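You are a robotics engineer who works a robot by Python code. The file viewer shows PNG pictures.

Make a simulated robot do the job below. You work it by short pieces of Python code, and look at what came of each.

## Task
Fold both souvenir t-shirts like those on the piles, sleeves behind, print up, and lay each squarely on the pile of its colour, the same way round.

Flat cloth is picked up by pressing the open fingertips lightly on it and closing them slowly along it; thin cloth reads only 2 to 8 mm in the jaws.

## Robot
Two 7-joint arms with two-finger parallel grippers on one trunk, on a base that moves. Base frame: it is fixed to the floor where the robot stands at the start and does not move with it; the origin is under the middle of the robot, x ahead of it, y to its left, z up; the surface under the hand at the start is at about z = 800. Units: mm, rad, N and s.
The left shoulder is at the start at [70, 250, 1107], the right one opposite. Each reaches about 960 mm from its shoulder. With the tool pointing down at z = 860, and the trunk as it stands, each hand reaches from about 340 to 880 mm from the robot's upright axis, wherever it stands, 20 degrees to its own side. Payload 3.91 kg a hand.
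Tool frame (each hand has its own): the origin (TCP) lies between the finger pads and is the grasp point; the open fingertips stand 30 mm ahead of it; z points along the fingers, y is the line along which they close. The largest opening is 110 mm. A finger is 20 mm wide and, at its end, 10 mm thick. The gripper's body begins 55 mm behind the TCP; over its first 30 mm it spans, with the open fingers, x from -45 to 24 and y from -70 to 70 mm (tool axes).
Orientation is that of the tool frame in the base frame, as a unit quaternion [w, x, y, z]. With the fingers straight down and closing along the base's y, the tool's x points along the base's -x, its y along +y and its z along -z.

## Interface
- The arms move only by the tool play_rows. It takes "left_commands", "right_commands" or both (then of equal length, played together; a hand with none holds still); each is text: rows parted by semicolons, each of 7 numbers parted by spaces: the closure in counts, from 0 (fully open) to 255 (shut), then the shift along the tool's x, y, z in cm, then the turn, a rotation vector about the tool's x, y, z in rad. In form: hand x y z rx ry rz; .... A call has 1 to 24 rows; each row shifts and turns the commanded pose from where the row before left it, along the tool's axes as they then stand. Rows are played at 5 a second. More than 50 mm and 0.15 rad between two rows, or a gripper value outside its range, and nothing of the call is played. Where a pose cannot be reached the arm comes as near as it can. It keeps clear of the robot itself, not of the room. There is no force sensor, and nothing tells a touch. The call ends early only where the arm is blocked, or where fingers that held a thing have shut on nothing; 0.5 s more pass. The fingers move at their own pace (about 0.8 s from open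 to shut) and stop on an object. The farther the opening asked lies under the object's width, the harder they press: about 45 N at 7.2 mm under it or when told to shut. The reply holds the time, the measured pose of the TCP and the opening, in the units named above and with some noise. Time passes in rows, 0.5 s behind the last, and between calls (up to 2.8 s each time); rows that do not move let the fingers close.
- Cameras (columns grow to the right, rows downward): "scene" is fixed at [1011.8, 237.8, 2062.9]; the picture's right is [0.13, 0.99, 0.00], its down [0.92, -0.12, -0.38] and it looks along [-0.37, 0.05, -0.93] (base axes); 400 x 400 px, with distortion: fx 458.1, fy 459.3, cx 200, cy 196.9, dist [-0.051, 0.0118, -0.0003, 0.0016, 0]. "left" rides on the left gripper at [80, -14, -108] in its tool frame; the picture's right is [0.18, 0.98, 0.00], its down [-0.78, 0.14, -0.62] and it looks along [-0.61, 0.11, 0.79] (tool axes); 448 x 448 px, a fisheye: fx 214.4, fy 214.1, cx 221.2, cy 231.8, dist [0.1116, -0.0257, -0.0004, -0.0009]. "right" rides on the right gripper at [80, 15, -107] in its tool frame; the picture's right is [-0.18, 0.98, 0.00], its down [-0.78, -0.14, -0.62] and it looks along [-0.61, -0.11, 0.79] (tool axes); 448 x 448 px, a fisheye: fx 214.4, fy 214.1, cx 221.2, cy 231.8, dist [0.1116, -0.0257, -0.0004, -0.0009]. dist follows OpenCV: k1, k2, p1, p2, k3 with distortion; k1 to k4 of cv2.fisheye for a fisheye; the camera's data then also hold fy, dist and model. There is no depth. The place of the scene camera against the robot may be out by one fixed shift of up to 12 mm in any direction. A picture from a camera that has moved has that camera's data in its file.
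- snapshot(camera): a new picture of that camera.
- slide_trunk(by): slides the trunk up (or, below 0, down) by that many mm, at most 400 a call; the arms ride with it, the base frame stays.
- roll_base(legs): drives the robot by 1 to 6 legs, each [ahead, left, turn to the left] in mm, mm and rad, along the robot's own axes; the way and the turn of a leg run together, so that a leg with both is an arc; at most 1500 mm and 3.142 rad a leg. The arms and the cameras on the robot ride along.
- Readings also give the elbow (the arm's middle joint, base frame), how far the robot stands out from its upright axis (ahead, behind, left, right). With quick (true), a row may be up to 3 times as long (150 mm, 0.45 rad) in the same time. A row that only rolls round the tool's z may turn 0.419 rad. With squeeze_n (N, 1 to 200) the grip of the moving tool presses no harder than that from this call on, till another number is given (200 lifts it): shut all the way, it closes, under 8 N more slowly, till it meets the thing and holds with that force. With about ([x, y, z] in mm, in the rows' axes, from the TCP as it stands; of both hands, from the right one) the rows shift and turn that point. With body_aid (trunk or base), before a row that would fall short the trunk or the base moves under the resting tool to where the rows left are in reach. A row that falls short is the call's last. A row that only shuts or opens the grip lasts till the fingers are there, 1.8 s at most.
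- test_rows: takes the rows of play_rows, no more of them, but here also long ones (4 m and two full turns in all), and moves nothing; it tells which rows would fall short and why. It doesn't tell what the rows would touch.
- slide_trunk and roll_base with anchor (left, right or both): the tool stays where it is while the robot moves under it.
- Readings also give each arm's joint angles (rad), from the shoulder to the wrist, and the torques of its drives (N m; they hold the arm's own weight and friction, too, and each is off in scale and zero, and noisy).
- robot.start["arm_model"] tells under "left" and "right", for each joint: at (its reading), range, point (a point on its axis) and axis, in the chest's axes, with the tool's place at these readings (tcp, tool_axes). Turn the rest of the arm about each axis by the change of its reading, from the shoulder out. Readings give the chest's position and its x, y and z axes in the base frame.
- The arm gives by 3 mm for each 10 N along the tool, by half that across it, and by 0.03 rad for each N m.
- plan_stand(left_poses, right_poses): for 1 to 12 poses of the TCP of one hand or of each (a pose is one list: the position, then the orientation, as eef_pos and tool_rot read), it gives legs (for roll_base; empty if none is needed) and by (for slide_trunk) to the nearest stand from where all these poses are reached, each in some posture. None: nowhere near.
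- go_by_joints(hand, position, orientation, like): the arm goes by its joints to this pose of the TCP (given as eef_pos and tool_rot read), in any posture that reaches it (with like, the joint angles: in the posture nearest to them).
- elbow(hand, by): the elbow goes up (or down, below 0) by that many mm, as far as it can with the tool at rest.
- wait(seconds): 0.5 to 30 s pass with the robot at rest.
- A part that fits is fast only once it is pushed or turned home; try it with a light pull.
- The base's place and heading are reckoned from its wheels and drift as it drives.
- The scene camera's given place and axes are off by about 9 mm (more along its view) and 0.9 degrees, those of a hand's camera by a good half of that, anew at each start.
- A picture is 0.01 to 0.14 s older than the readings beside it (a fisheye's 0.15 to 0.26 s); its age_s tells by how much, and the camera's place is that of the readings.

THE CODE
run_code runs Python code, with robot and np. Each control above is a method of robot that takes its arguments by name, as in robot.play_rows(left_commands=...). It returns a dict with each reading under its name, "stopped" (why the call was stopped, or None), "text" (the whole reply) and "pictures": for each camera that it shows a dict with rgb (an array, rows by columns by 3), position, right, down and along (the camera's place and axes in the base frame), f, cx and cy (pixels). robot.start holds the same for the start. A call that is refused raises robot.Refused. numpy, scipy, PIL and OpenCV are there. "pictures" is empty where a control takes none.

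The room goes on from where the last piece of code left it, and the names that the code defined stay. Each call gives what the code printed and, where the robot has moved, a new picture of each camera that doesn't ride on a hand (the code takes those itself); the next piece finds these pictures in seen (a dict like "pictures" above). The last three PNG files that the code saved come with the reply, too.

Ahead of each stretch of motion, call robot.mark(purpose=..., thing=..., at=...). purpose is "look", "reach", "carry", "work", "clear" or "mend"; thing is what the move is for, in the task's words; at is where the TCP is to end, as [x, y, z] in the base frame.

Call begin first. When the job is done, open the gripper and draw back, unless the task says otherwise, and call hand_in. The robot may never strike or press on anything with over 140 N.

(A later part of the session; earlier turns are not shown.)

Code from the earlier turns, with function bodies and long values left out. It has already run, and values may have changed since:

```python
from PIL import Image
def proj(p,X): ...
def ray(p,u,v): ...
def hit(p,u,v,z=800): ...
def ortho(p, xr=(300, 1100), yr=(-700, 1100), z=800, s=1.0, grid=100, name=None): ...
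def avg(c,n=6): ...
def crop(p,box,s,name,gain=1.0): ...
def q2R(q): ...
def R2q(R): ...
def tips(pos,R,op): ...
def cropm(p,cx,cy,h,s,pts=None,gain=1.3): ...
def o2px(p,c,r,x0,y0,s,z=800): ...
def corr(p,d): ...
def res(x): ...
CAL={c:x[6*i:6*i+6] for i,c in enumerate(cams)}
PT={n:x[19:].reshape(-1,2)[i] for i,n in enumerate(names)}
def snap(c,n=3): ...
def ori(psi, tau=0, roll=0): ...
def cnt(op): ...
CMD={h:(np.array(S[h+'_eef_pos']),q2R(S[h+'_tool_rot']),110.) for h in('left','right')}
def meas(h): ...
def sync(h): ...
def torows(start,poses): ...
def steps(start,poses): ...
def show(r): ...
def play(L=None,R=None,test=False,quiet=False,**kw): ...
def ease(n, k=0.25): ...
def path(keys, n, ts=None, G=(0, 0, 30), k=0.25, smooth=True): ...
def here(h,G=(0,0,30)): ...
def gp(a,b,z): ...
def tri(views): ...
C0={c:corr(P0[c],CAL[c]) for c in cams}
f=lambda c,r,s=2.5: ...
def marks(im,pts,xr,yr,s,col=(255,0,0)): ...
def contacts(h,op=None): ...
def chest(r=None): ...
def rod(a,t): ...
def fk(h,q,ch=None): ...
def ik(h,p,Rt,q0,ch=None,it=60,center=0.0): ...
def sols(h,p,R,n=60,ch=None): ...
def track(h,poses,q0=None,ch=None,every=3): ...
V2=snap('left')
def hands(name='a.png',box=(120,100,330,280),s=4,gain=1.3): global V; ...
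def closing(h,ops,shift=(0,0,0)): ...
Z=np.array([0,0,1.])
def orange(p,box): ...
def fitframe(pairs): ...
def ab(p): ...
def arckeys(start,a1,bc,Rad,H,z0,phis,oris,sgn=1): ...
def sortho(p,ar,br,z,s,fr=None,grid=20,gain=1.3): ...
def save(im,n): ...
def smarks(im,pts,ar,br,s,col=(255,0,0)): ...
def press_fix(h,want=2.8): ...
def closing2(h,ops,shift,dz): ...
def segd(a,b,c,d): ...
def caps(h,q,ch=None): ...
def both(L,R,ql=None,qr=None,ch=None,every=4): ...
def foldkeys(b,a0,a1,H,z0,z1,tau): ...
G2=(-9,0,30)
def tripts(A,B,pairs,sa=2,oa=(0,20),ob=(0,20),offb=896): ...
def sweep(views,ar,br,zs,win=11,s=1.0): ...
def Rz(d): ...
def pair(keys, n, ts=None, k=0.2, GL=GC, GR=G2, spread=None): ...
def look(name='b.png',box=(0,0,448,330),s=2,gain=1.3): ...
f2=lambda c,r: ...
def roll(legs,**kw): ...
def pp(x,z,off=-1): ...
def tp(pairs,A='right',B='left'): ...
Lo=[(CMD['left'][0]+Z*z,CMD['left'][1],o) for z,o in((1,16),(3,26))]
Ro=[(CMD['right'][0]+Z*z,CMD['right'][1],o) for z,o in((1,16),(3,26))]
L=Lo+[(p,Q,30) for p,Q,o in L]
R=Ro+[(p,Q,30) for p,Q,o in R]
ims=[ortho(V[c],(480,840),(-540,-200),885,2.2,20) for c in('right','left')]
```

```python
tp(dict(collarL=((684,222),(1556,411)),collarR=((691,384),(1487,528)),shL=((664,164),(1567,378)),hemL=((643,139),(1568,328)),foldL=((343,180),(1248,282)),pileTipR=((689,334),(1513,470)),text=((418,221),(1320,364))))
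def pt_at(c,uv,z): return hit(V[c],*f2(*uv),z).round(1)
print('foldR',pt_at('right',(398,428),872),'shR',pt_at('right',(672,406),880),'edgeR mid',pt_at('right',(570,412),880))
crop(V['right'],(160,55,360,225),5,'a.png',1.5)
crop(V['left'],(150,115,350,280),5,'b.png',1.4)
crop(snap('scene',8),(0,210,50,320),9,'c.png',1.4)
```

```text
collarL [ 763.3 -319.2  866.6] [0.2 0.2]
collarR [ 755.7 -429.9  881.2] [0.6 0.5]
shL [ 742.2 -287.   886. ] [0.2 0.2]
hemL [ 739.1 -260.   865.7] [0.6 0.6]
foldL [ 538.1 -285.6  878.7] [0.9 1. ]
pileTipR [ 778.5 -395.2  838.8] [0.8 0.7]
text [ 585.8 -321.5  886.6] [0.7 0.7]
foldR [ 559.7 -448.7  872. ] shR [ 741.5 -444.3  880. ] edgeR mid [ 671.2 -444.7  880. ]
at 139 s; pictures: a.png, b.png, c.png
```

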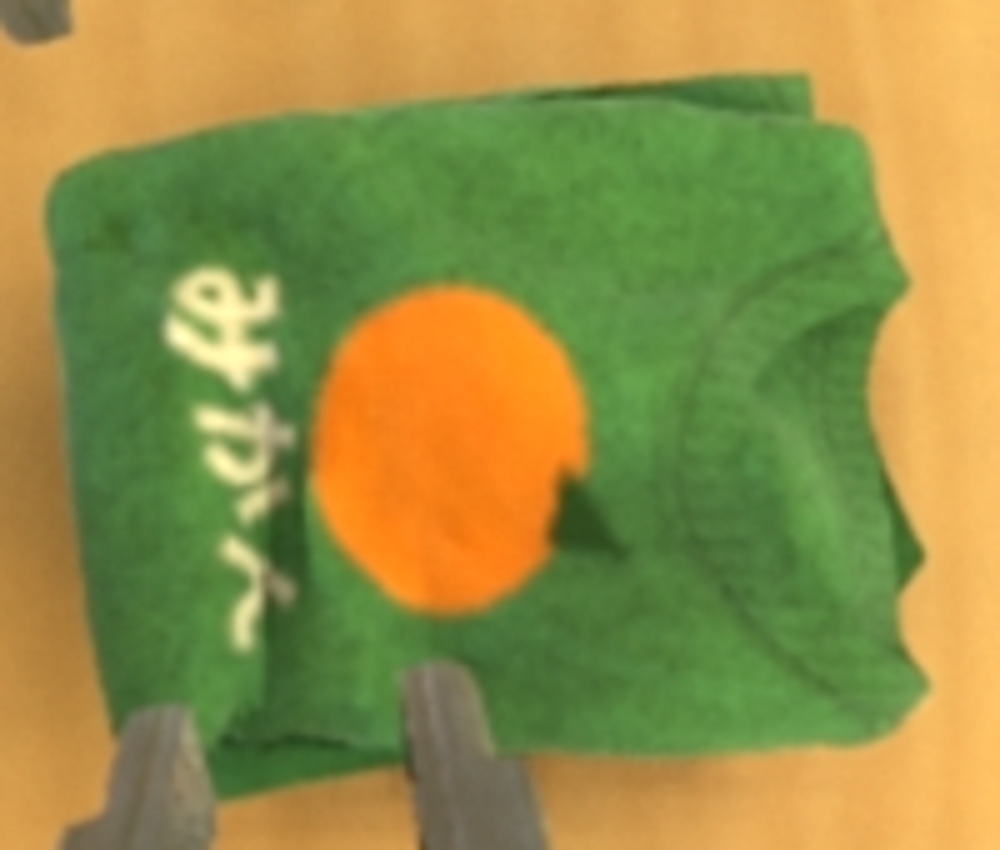

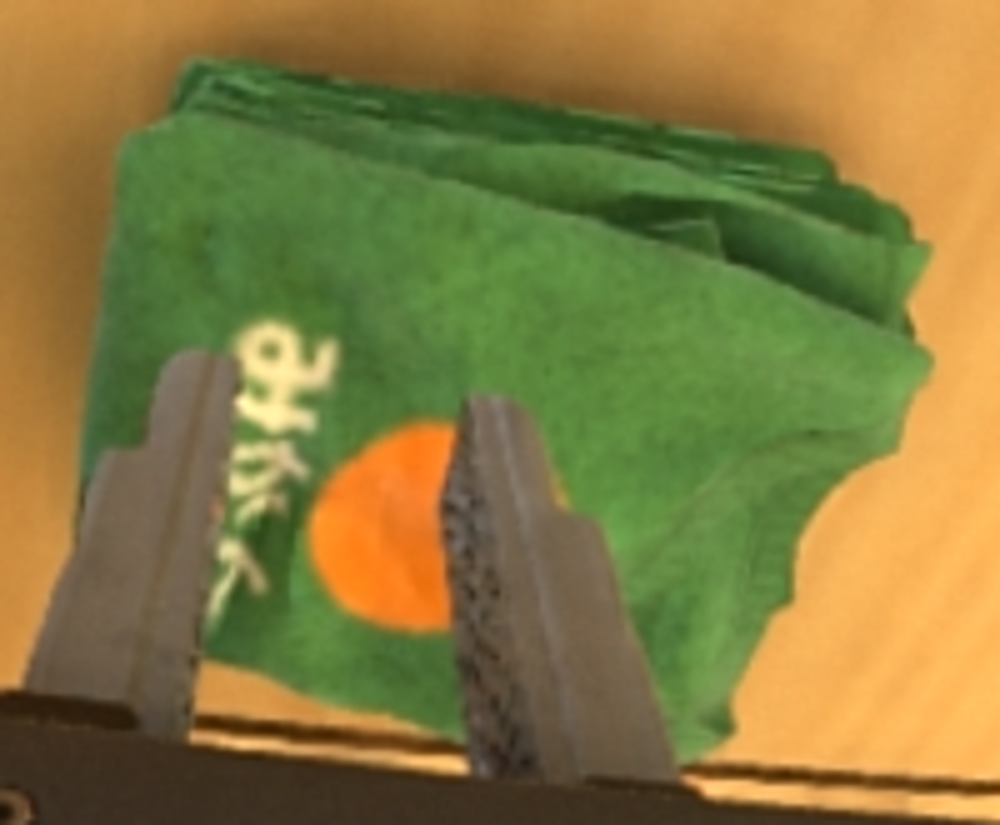

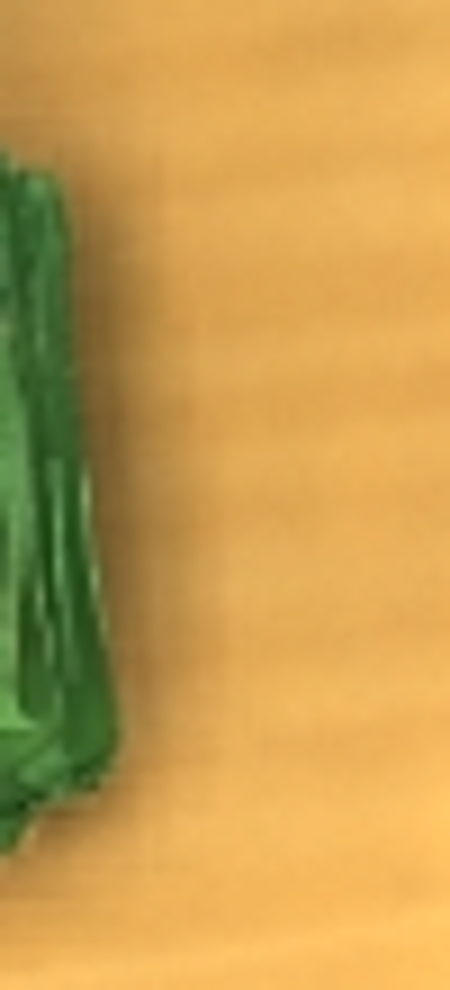

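```python
oL=ori(95-180,0); oR=ori(95-180,-24)
kl=[here('left'),(np.array([690,-304,925.]),oL,22),(np.array([712,-304,893.]),oL,22),(np.array([712,-304,872.]),oL,22)]
kr=[here('right',G2),(np.array([698,-428,925.]),oR,22),(np.array([714,-428,893.]),oR,22),(np.array([714,-428,870.]),oR,22)]
L=path(kl,9,k=0.3); R=path(kr,9,G=G2,k=0.3)
L2=[(L[-1][0]+np.array([2,18,0])*s,oL,22) for s in(.3,.7,1,1)]; R2=[(R[-1][0]+np.array([13,18,0])*s,oR,22) for s in(.3,.7,1,1)]
L3=[(L2[-1][0]+np.array(d),oL,22) for d in((0,0,15),(-3,0,45),(-15,0,80),(-35,0,110),(-50,0,122))]; R3=[(R2[-1][0]+np.array(d),oR,22) for d in((0,0,15),(-3,-3,45),(-15,-8,80),(-35,-14,110),(-50,-18,122))]
both(L+L2+L3,R+R2+R3,every=8)
robot.mark(purpose='work',thing='green t-shirt: square it on the pile',at=list(L2[-1][0]))
r=play(L+L2,R+R2)
robot.mark(purpose='clear',thing='green t-shirt on its pile',at=list(L3[-1][0]))
r=play(L3,R3)
look()
ims=[ortho(V[c],(480,840),(-540,-200),882,2.2,20) for c in('right','left')]
Image.fromarray(np.clip(np.hstack(ims)*1.3,0,255).astype(np.uint8)).save('c.png')
```

```text
0 [ 1.85  0.44 -1.68  1.81  1.79 -1.52 -0.13] [ 1.59  0.72 -1.39  1.88 -1.33  1.37 -0.5 ] [np.float64(0.0), np.float64(0.0)] 42 ('wrist', 'cam')
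8 [ 1.62  0.31 -1.7   1.38  1.64 -1.46 -0.42] [ 1.47  0.56 -1.51  1.48 -1.36  1.26 -0.79] [np.float64(0.0), np.float64(0.0)] 25 ('wrist', 'cam')
16 [ 1.77  0.38 -1.62  1.51  1.75 -1.6  -0.36] [ 1.63  0.58 -1.47  1.55 -1.26  1.38 -0.69] [np.float64(0.0), np.float64(0.0)] 41 ('wrist', 'cam')
17 [ 1.8   0.4  -1.62  1.56  1.78 -1.61 -0.33] [ 1.66  0.61 -1.48  1.6  -1.24  1.38 -0.66] [np.float64(0.0), np.float64(0.0)] 44 ('wrist', 'cam')
t 142.6 stopped None
left [ 713.4 -286.3  903.1] err [-0.6 -0.3  1.1] rot [-0.001 -0.001  0.002] open 21.3 
   q [1.672, 0.337, -1.772, 1.412, 1.691, -1.417, -0.426] tq [19.55, 1.18, 6.72, -1.77, -0.36, -0.42, 0.02] elb [511.9, 24.1, 1148.1]
right [ 727.4 -415.   905.3] err [ 0.053 -1.035  4.233] rot [-0.003  0.004  0.   ] open 20.1 
   q [1.433, 0.511, -1.435, 1.422, -1.408, 1.321, -0.785] tq [16.56, -0.57, 5.4, 1.17, -1.05, -0.55, 0.26] elb [486.9, -768.1, 1066.1]
t 144.3 stopped None
left [ 664.1 -284.4 1023.2] err [ 0.1  1.6 -0.8] rot [ 0.    -0.003  0.002] open 21.7 
   q [1.838, 0.4, -1.676, 1.574, 1.812, -1.569, -0.321] tq [19.33, -0.54, 8.57, -2.45, 0.14, -0.11, 0.01] elb [493.2, 48.2, 1211.0]
right [ 677.7 -431.4 1022.7] err [ 0.353  0.565 -0.367] rot [ 0.004 -0.004  0.   ] open 22.8 
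   q [1.581, 0.614, -1.367, 1.621, -1.307, 1.436, -0.639] tq [21.1, -0.93, 9.41, -0.06, -0.33, -0.1, 0.35] elb [469.2, -803.9, 1122.1]
at 144 s; pictures: scene, b.png, c.png
```

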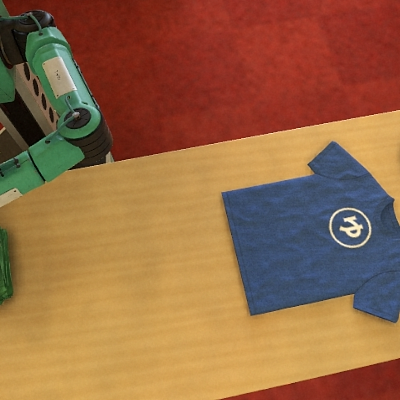

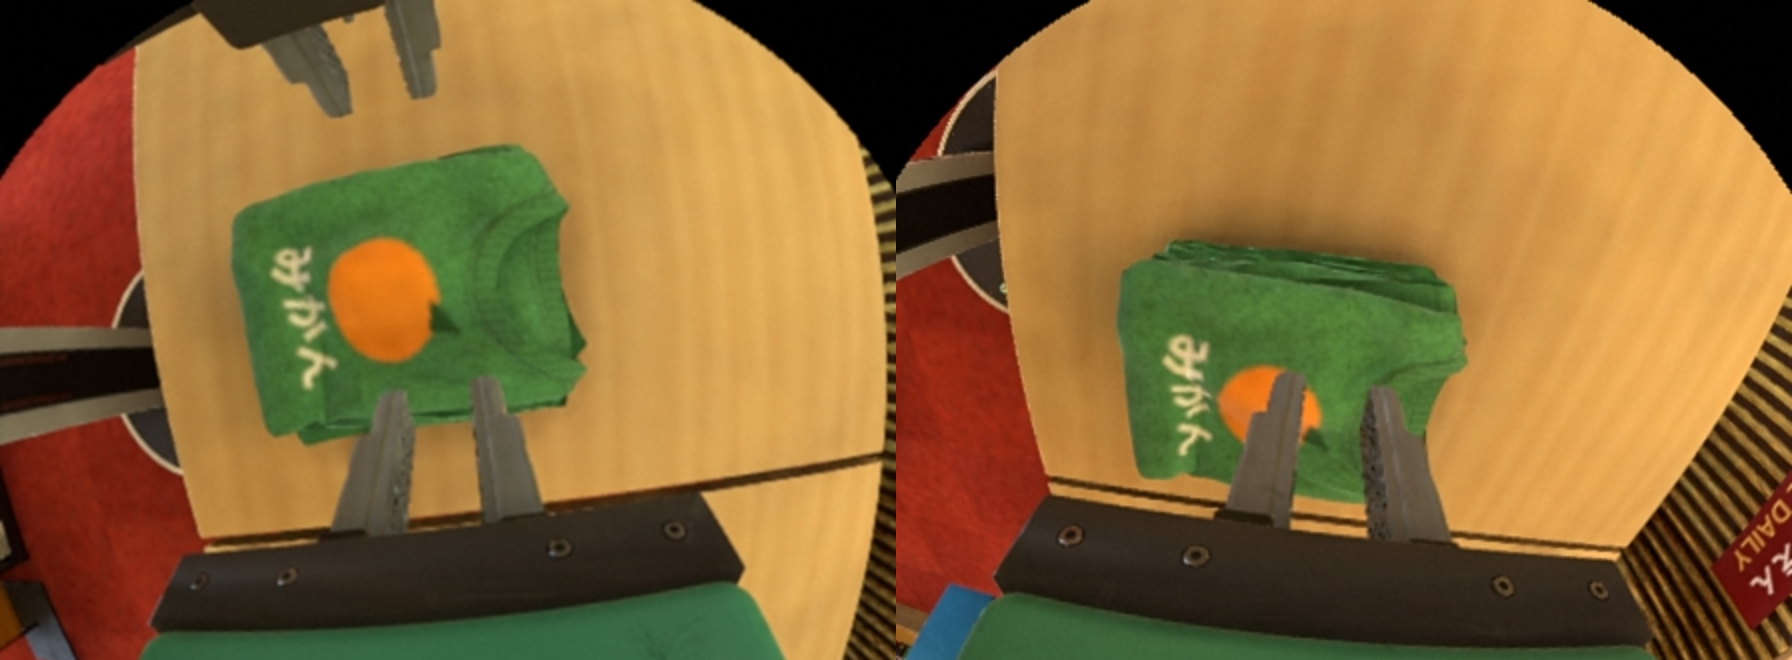

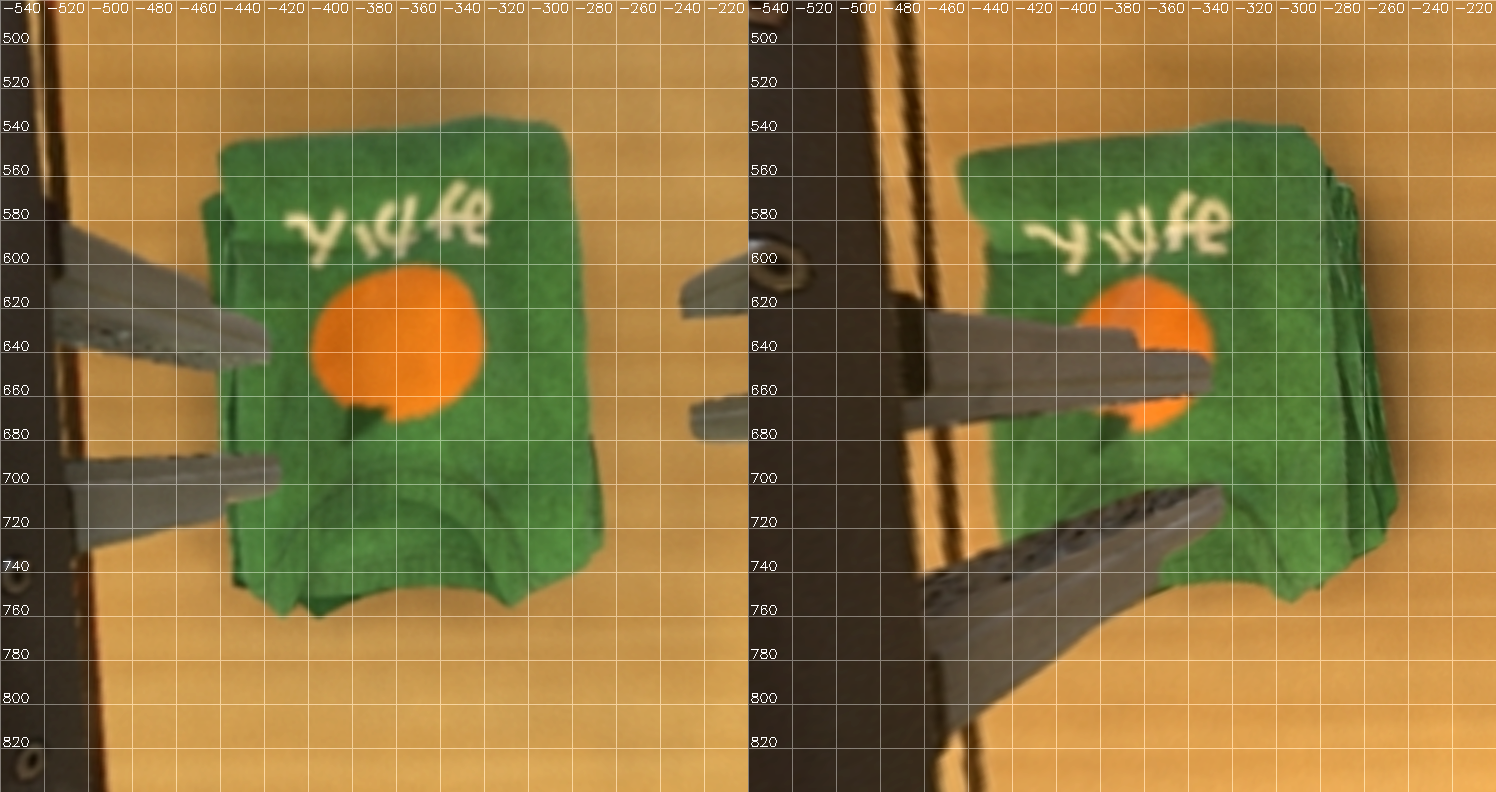

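```python
BM=dict(bhn=(0,-182.2),bhf=(0,182.2),ban=(289,-181.5),baf=(291,183),bsl=(276.3,-217),bslf=(276.5,219),bst=(375.7,-278.4),bstf=(377,281),bcn=(496.9,-55.4))
gO,gu,gv,gpsi=fitframe([(BM[k],PT[k]) for k in BM]); du=np.r_[gu,0]; dv=np.r_[gv,0]
save(sortho(snap('scene',6),(-30,540),(-300,300),805,1.8),'a.png')
def chat(x,y,hd,z=1110): return np.array([x+3.5,y,z]),Rz(hd)
def o2(ro=0): return ori(gpsi-90,0,ro)
print(o2(20)[:,2])
def both2(keys,n,aL,aR,ts=None,k=0.2,startL=None,startR=None,op=0):
    L=path([startL or here('left')]+[(gp(aL,b,z),o2(ro),op) for b,z,ro in keys],n,ts=ts,k=k)
    R=path([startR or here('right')]+[(gp(aR,b,z),o2(ro),op) for b,z,ro in keys],n,ts=ts,k=k)
    return L,R
for bx in(35,):
    keys=[(-100,803,0),(-40,900,0),(85,1000,0),(0,940,12),(-150,815,30),(-120,880,10),(40,803,0),(-20,900,0),(-130,972,0),(-60,915,-12),(35,815,-28)]
    L=[(gp(452,b,z)-o2(ro)[:,2]*30,o2(ro),0) for b,z,ro in keys]; R=[(gp(28,b,z)-o2(ro)[:,2]*30,o2(ro),0) for b,z,ro in keys]
    both(L,R,ch=chat(bx,565,4),every=1)
```

```text
frame [691.22  362.551] 4.028164308028889 res [ 0.  -0.6  0.   0.6 -0.1  0.2 -0.  -0.4  0.2  0.1 -0.1  0.   0.1  0.2 -0.3 -0.1  0.2  0. ]
[ 0.341  0.024 -0.94 ]
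0 [ 1.58  0.79 -1.83  1.9   1.5  -1.33 -0.45] [ 1.45  0.83 -1.66  1.9  -1.7   1.44 -0.49] [np.float64(0.0), np.float64(0.0)] 262 ('wrist', 'cam')
1 [ 1.7   0.73 -1.73  1.72  1.66 -1.48 -0.59] [ 1.61  0.76 -1.61  1.73 -1.54  1.56 -0.6 ] [np.float64(0.0), np.float64(0.0)] 262 ('wrist', 'cam')
2 [ 1.79  0.49 -1.68  1.16  1.75 -1.65 -0.9 ] [ 1.75  0.51 -1.61  1.16 -1.45  1.69 -0.91] [np.float64(0.0), np.float64(0.0)] 262 ('wrist', 'cam')
3 [ 1.76  0.74 -1.72  1.74  1.53 -1.42 -0.57] [ 1.72  0.76 -1.66  1.74 -1.64  1.45 -0.59] [np.float64(0.0), np.float64(0.0)] 262 ('wrist', 'cam')
4 [ 1.52  0.94 -1.89  2.36  0.76 -1.32  0.02] [ 1.48  0.98 -1.83  2.37 -2.39  1.33 -0.03] [np.float64(0.0), np.float64(0.0)] 262 ('wrist', 'cam')
5 [ 1.69  0.88 -1.76  2.11  1.42 -1.39 -0.32] [ 1.66  0.91 -1.72  2.11 -1.73  1.42 -0.35] [np.float64(0.0), np.float64(0.0)] 262 ('wrist', 'cam')
6 [ 1.53  0.58 -1.75  1.39  1.58 -1.37 -0.77] [ 1.53  0.6  -1.73  1.39 -1.57  1.38 -0.78] [np.float64(0.0), np.float64(0.0)] 262 ('wrist', 'cam')
7 [ 1.67  0.7  -1.69  1.65  1.65 -1.51 -0.63] [ 1.67  0.72 -1.7   1.65 -1.5   1.51 -0.65] [np.float64(0.0), np.float64(0.0)] 262 ('wrist', 'cam')
8 [ 1.81  0.85 -1.64  2.    1.76 -1.6  -0.42] [ 1.82  0.87 -1.65  2.   -1.38  1.6  -0.44] [np.float64(0.0), np.float64(0.0)] 262 ('wrist', 'cam')
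9 [ 1.7   0.69 -1.7   1.63  1.83 -1.64 -0.64] [ 1.72  0.71 -1.73  1.63 -1.3   1.63 -0.66] [np.float64(0.0), np.float64(0.0)] 262 ('wrist', 'cam')
10 [ 1.5   0.34 -1.76  0.86  1.9  -1.8  -1.06] [ 1.52  0.36 -1.81  0.86 -1.21  1.78 -1.08] [np.float64(0.0), np.float64(0.0)] 262 ('wrist', 'cam')
at 144 s; pictures: a.png
```

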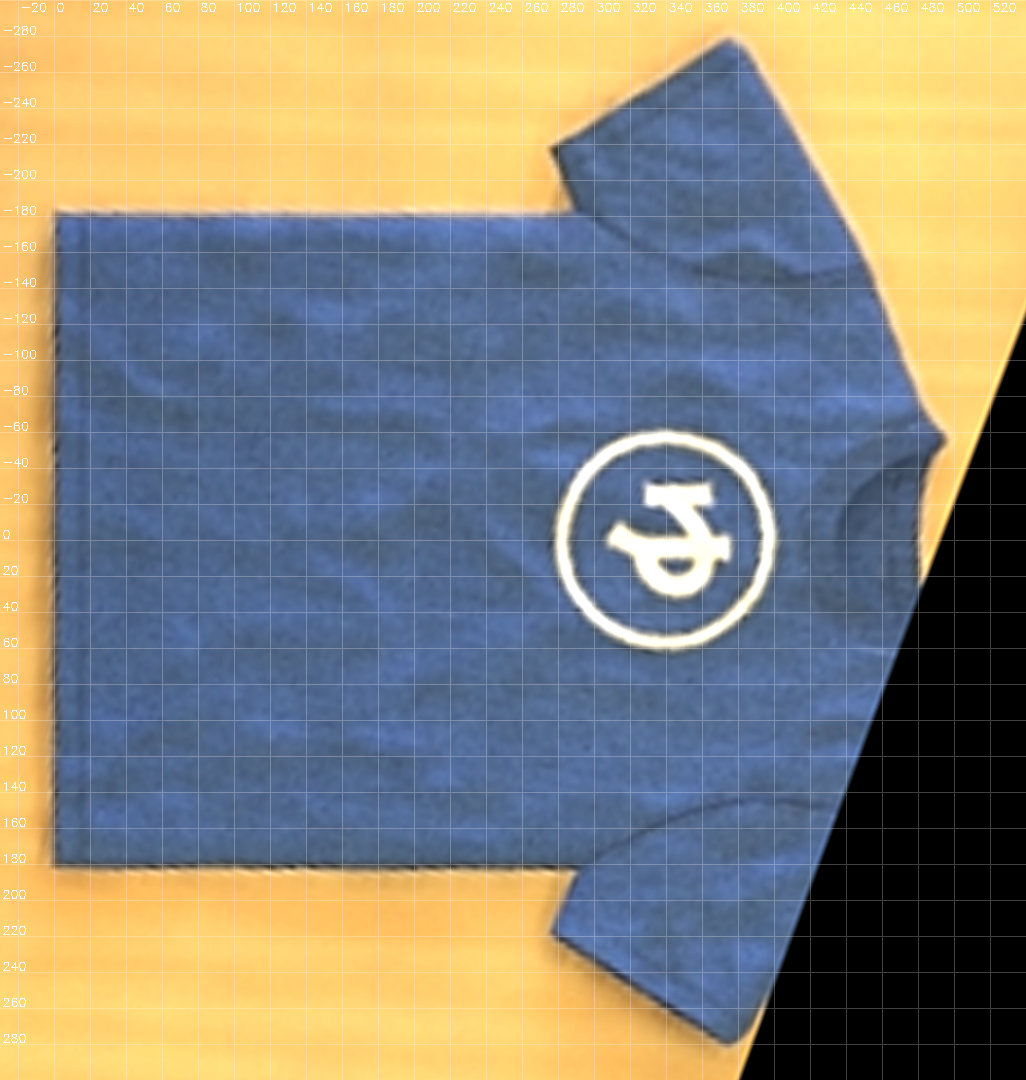

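```python
robot.mark(purpose='reach',thing='blue t-shirt',at=list(gp(452,-100,835)))
r=roll([[5,901,0.069]])
look()
save(np.vstack([sortho(V[c],(-60,600),(-300,300),805,1.2,grid=50) for c in('right','left')]),'a.png')
ims=[ortho(p,(380,760),(900,1260),z,2,20) for p,z in((C0['left'],858),(V2,858))]
Image.fromarray(np.clip(np.hstack(ims)*1.3,0,255).astype(np.uint8)).save('c.png')
```

```text
time_s: 148.8
left_eef_pos: [629.0, 664.4, 1023.1]
left_tool_rot: [0.001, 0.649, 0.761, -0.001]
left_opening: 21.7
left_joint angles: [1.838, 0.398, -1.676, 1.573, 1.812, -1.569, -0.323]
left_joint torques: [19.71, -0.71, 8.85, -2.31, 0.03, -0.05, 0.07]
left_elbow: [435.0, 981.9, 1211.2]
right_eef_pos: [652.8, 519.1, 1022.5]
right_tool_rot: [-0.156, 0.636, 0.744, 0.134]
right_opening: 22.8
right_joint angles: [1.583, 0.613, -1.368, 1.618, -1.307, 1.442, -0.639]
right_joint torques: [20.76, 1.1, 8.93, 0.0, -0.33, -0.13, 0.24]
right_elbow: [471.1, 132.0, 1122.1]
trunk travel left (down, up): [-549.0, 391.0]
robot x, y, heading: [32.0, 562.1, 0.067]
stands out: [680.0, 290.0, 460.0, 540.0]
chest position: [35.3, 567.3, 1113.5]
chest axes: [[0.9974, 0.0715, -0.0046], [-0.0715, 0.9974, -0.0012], [0.0045, 0.0015, 1.0]]
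at 149 s; pictures: scene, b.png, a.png, c.png
```

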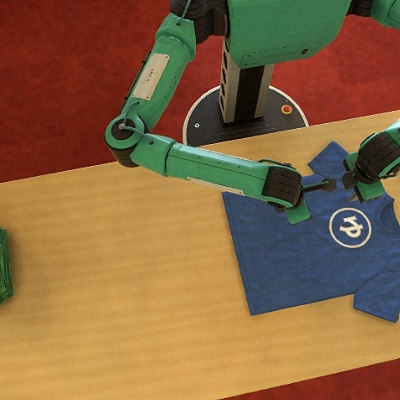

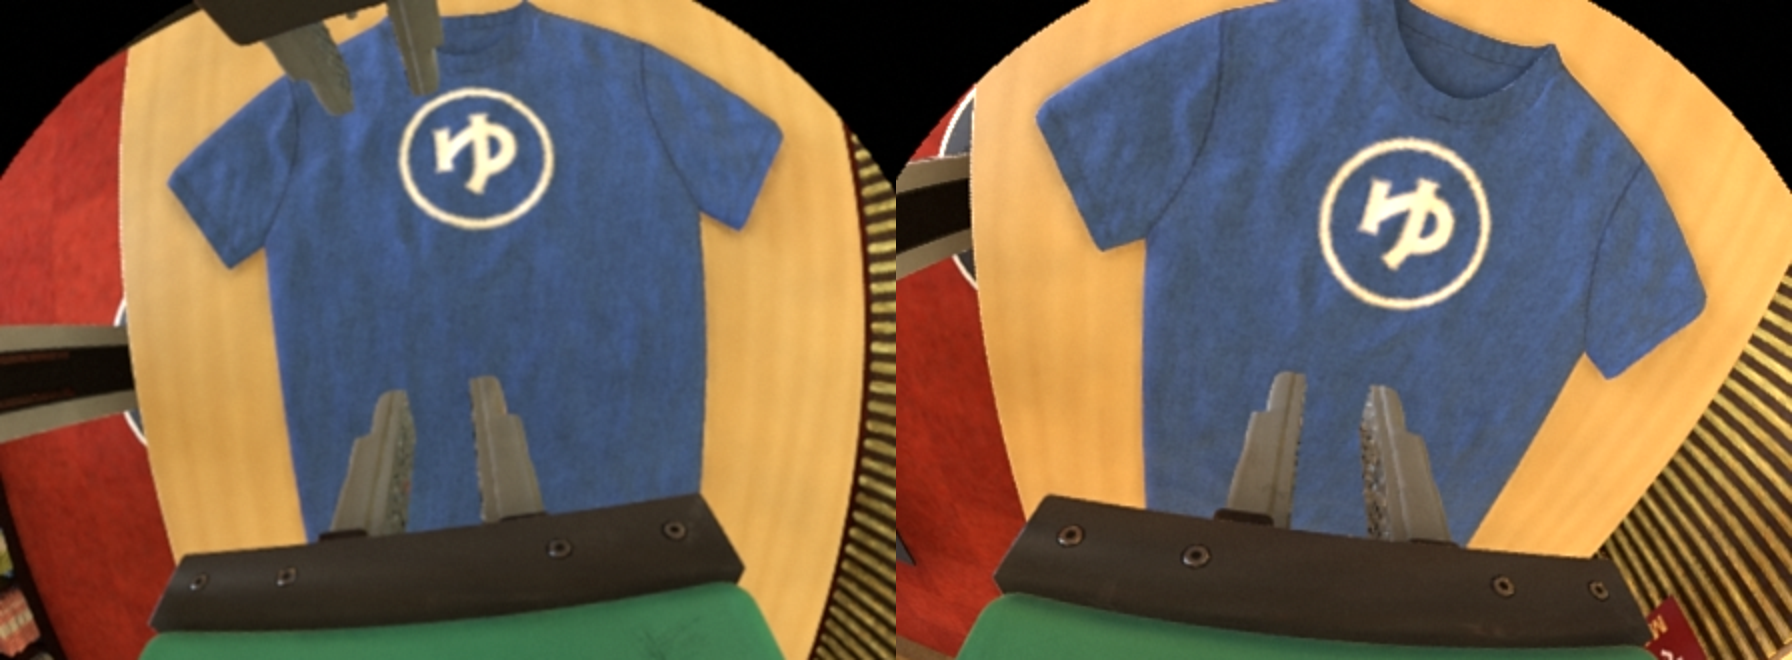

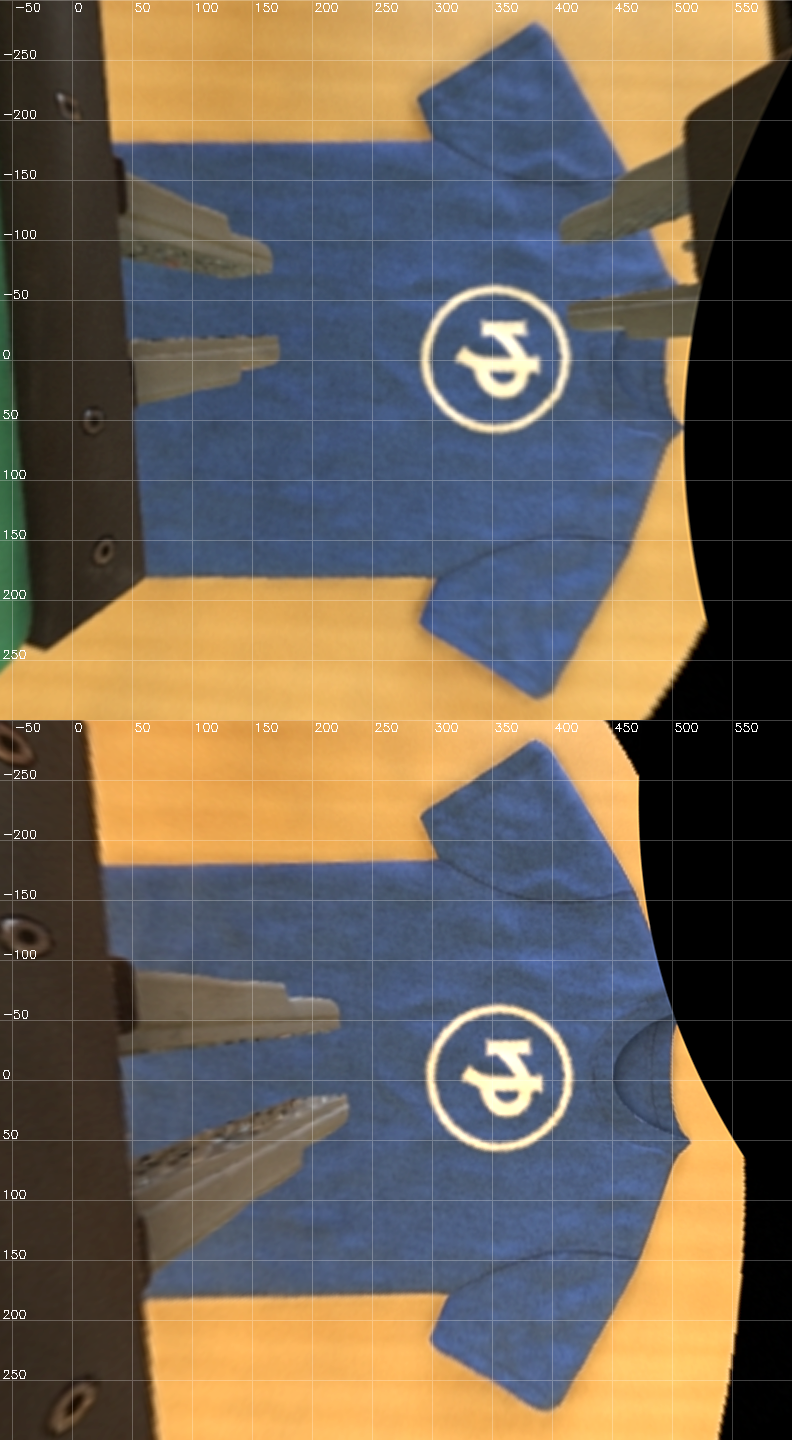

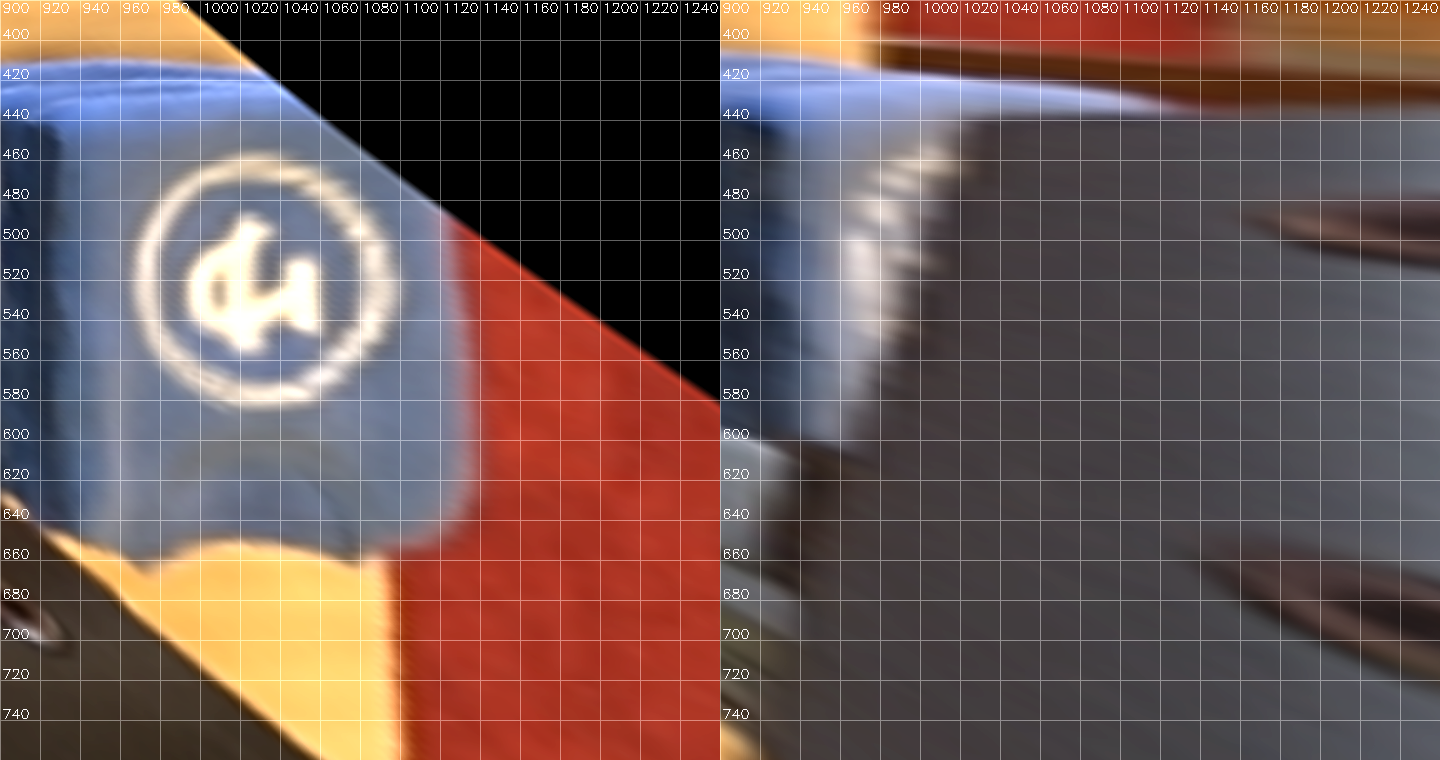

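```python
gO=gO+13*gu-1*gv
SOFF=np.r_[13*gu-1*gv,0]
def snap(c,n=3):
    p=corr(avg(c,n),CAL[c])
    if c=='scene': p['position']=p['position']+SOFF
    return p
pl=gp(456,-100,835); pr=gp(17,-100,835)
L=path([here('left'),(pl+[12,-45,75],o2(),38),(pl,o2(),38)],10)
R=path([here('right'),(pr+[15,35,75],ori(gpsi-90,-6),38),(pr,o2(),38)],10)
robot.mark(purpose='reach',thing='blue t-shirt, both ends of the near fold line',at=list(L[-1][0]-[0,0,33]))
r=play(L,R)
look()
def cview(specs,z=805,s=3,name='a.png'):
    save(np.hstack([smarks(sortho(V[c],ar,br,z,s),list(contacts('left'))+list(contacts('right')),ar,br,s) for c,ar,br in specs]),name)
cview([('right',(-40,160),(-210,20)),('left',(340,560),(-210,20))])
```

```text
t 151.8 stopped None
left [557.7 822.5 865.3] err [ 0.177 -0.797  0.3  ] rot [ 0.006 -0.005 -0.001] open 37.6 
   q [1.667, 0.827, -1.826, 1.927, 1.557, -1.375, -0.478] tq [16.71, -2.04, 8.5, -0.39, 0.04, -0.03, 0.03] elb [346.0, 1120.1, 1130.0]
right [588.5 385.  865.7] err [ 0.138 -0.382  0.7  ] rot [0.001 0.001 0.002] open 38.0 
   q [1.497, 0.846, -1.609, 1.925, -1.651, 1.499, -0.487] tq [16.72, 0.91, 8.81, 0.76, -0.51, 0.18, 0.23] elb [417.1, 54.8, 1086.0]
at 152 s; pictures: scene, b.png, a.png
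```

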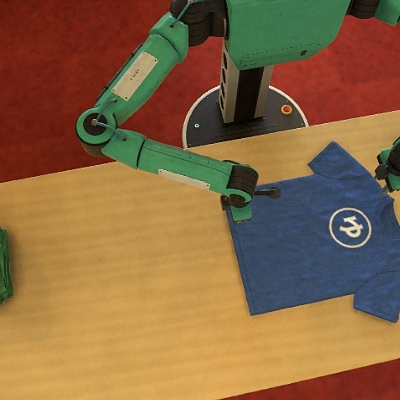

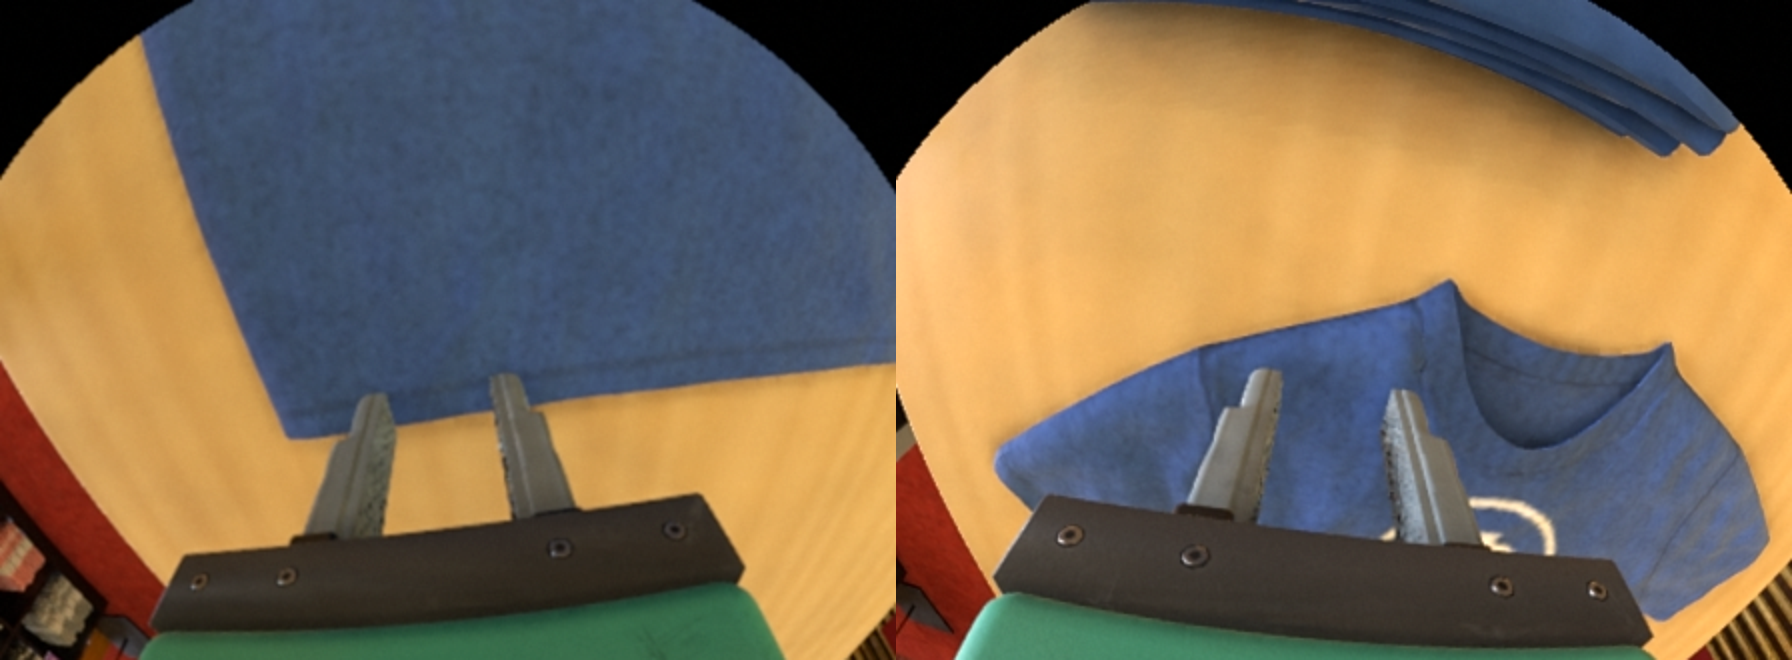

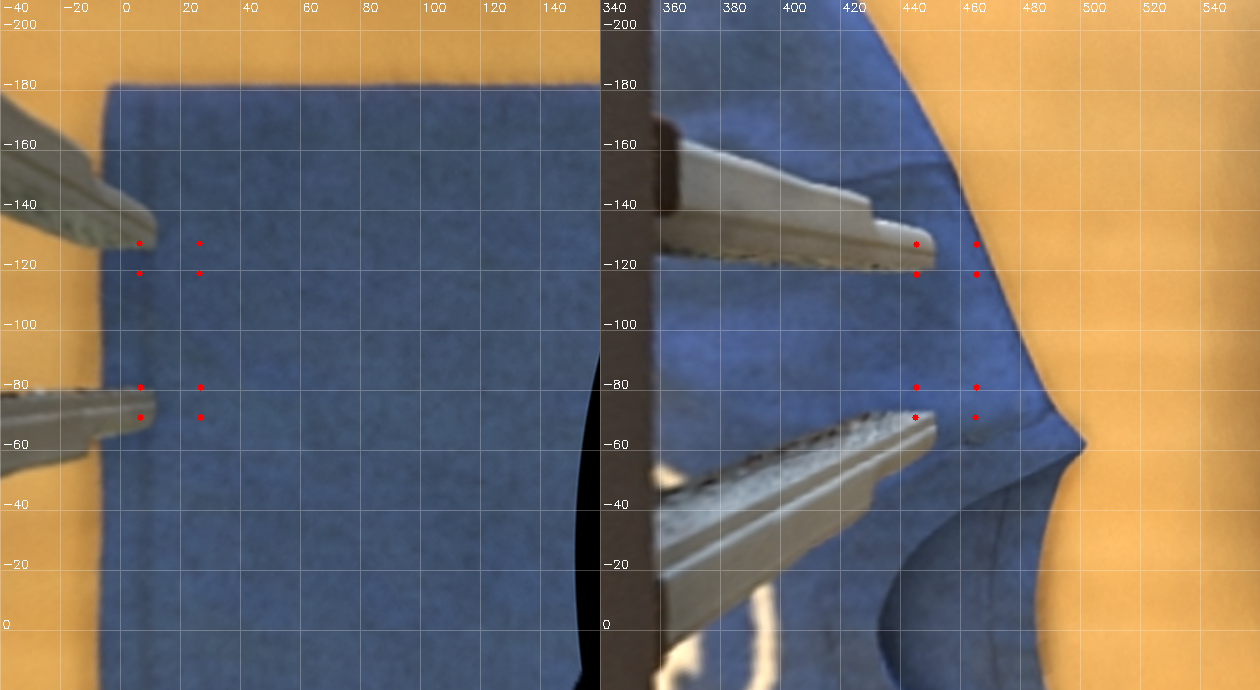

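```python
pl=gp(458,-103,800); pr=gp(13,-100,802.5)
L=path([here('left'),(pl+[0,0,11],o2(),38),(pl,o2(),38)],5,ts=[0,1,2],k=0)
R=path([here('right'),(pr+[0,0,11],o2(),38),(pr,o2(),38)],5,ts=[0,1,2],k=0)
r=play(L,R)
dz={h:float(np.clip(press_fix(h,3.2),-3,4)) for h in('left','right')}; print(dz)
hands('b.png')
ops=[32,26,20,14,7,0,0]
robot.mark(purpose='work',thing='blue t-shirt: fold the near side and sleeve under',at=list(gp(458,-160,845)))
r=play(closing2('left',ops,dv*8,dz['left']),closing2('right',ops,dv*8,dz['right']))
hands('a.png',box=(60,80,380,300),s=3)
```

```text
t 153.1 stopped None
left [554.4 823.5 832.9] err [ 0.01  -1.582  2.9  ] rot [ 0.004 -0.007 -0.001] open 37.6 
   q [1.611, 0.826, -1.845, 1.922, 1.499, -1.332, -0.469] tq [14.22, -1.51, 6.85, 0.31, 0.25, 0.03, 0.02] elb [347.0, 1120.2, 1113.0]
right [588.6 380.6 836. ] err [-0.043 -0.792  3.5  ] rot [ 0.    -0.003 -0.001] open 38.0 
   q [1.449, 0.848, -1.63, 1.911, -1.702, 1.454, -0.497] tq [13.57, 0.62, 6.87, 1.1, -0.53, -0.12, 0.18] elb [415.0, 54.0, 1071.9]
{'left': -0.3000000000000229, 'right': 0.2999999999999998}
t 154.6 stopped None
left [562.3 824.  832.5] err [-0.071 -1.644  2.8  ] rot [-0.002  0.004 -0.002] open 3.4 
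   q [1.606, 0.813, -1.836, 1.887, 1.518, -1.333, -0.499] tq [14.41, -1.02, 6.6, -1.09, -0.36, 0.03, 0.02] elb [351.1, 1116.9, 1112.0]
right [595.7 381.9 836. ] err [-0.923 -0.054  3.2  ] rot [ 0.    -0.003 -0.001] open 3.4 
   q [1.449, 0.838, -1.627, 1.887, -1.7, 1.454, -0.508] tq [14.31, 1.48, 6.37, 0.95, -0.79, 0.02, 0.26] elb [417.8, 58.0, 1071.9]
at 158 s; pictures: scene, b.png, a.png
```

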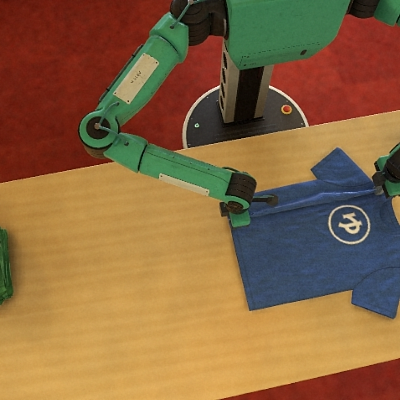

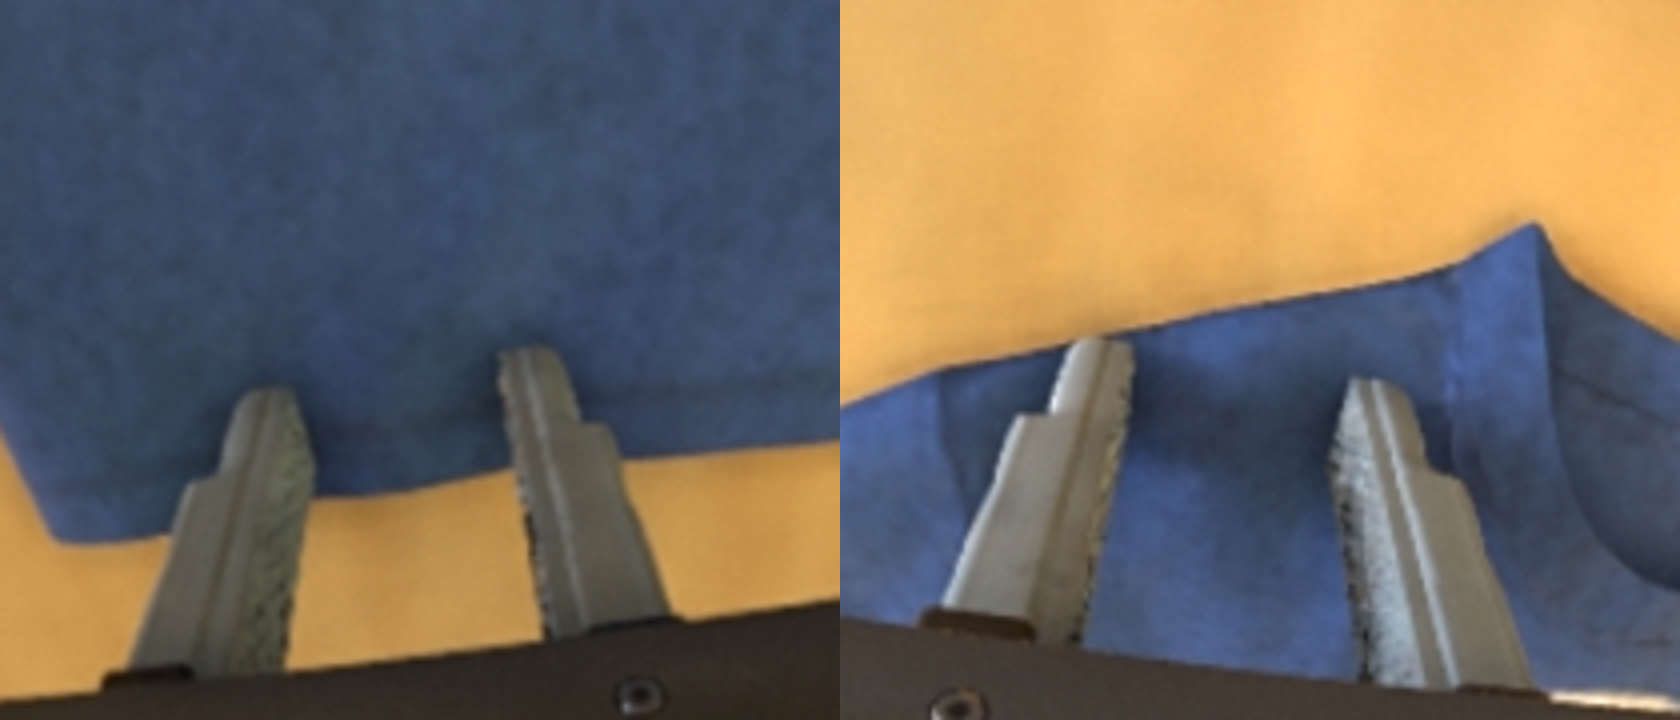

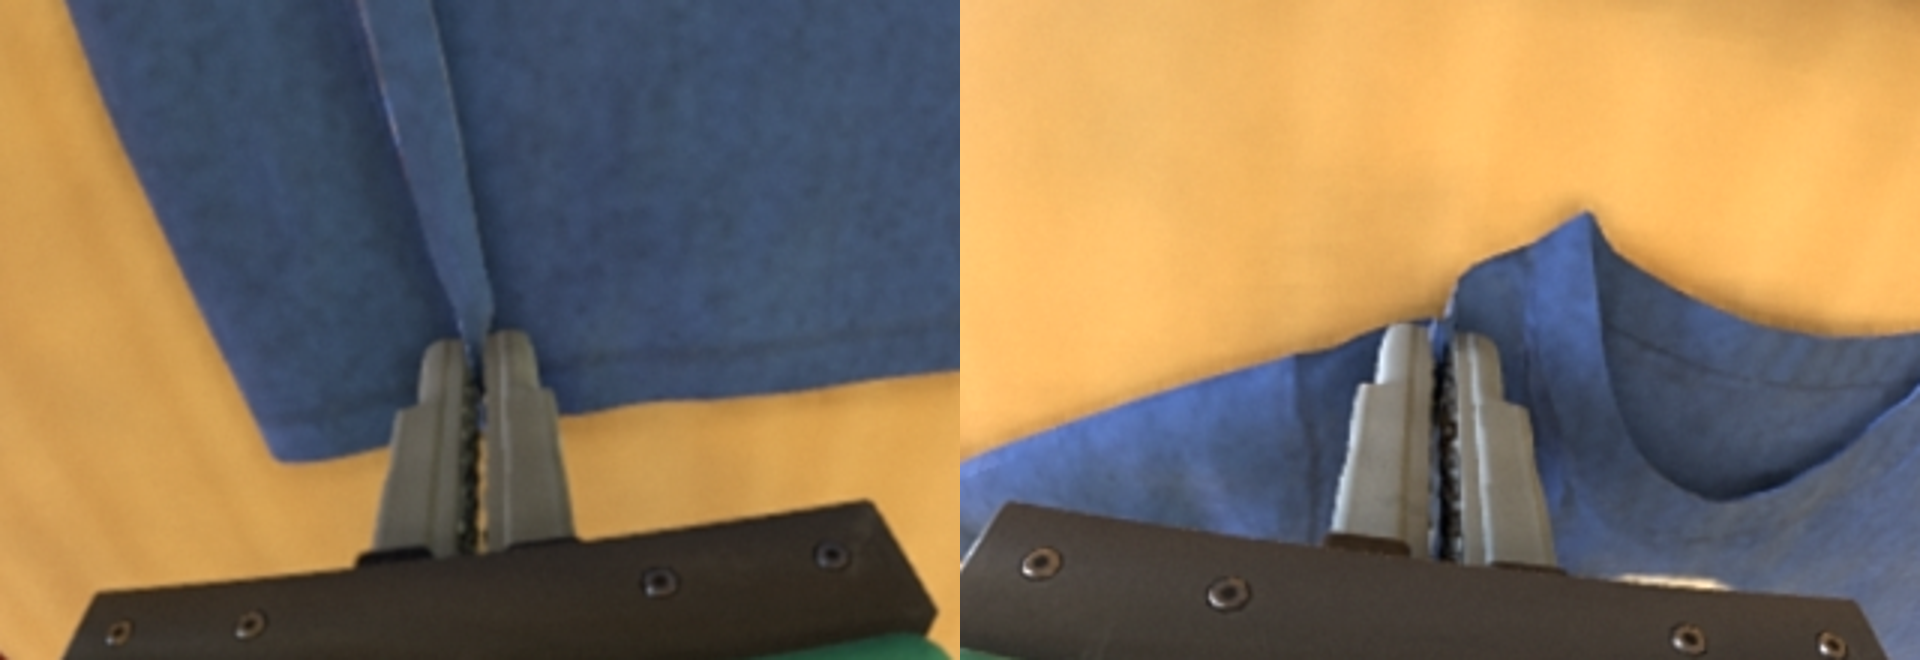

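```python
def line2(keys,n,da=0,k=0.2,ts=None):
    a=ab(here('left')[0]); b=ab(here('right')[0]); db=(a[1]-b[1])/2; dzz=(a[2]-b[2])/2
    L=path([here('left')]+[(gp(a[0]+da,bb+db,z+dzz),o2(ro),CMD['left'][2]) for bb,z,ro in keys],n,k=k,ts=ts)
    R=path([here('right')]+[(gp(b[0]-da,bb-db,z-dzz),o2(ro),CMD['right'][2]) for bb,z,ro in keys],n,k=k,ts=ts)
    return L,R
L,R=line2([(-82,835,0),(-20,925,0),(60,1008,0)],12,da=2.5)
play(L,R,test=True)
r=play(L,R)
look()
crop(V['scene'],(200,110,400,340),4,'a.png',1.3)
```

```text
{'left': array([25.731,  0.   ]), 'right': array([25.714,  0.   ])} 12
every row is in reach
t 164.7 stopped None
left [ 715.6  837.4 1037.1] err [ 0.284 -1.52   0.65 ] rot [ 0.006 -0.003 -0.001] open 3.4 
   q [1.838, 0.571, -1.695, 1.293, 1.77, -1.649, -0.857] tq [20.85, -0.92, 8.2, -1.97, -0.21, -0.09, 0.06] elb [403.1, 1042.0, 1195.9]
right [ 750.2  389.5 1040.7] err [ 0.281 -0.743  1.15 ] rot [ 0.003  0.    -0.001] open 3.4 
   q [1.735, 0.574, -1.508, 1.276, -1.484, 1.749, -0.855] tq [22.68, 0.26, 8.72, 0.05, -0.71, 0.26, 0.31] elb [474.2, 145.0, 1164.9]
at 166 s; pictures: scene, b.png, a.png
```

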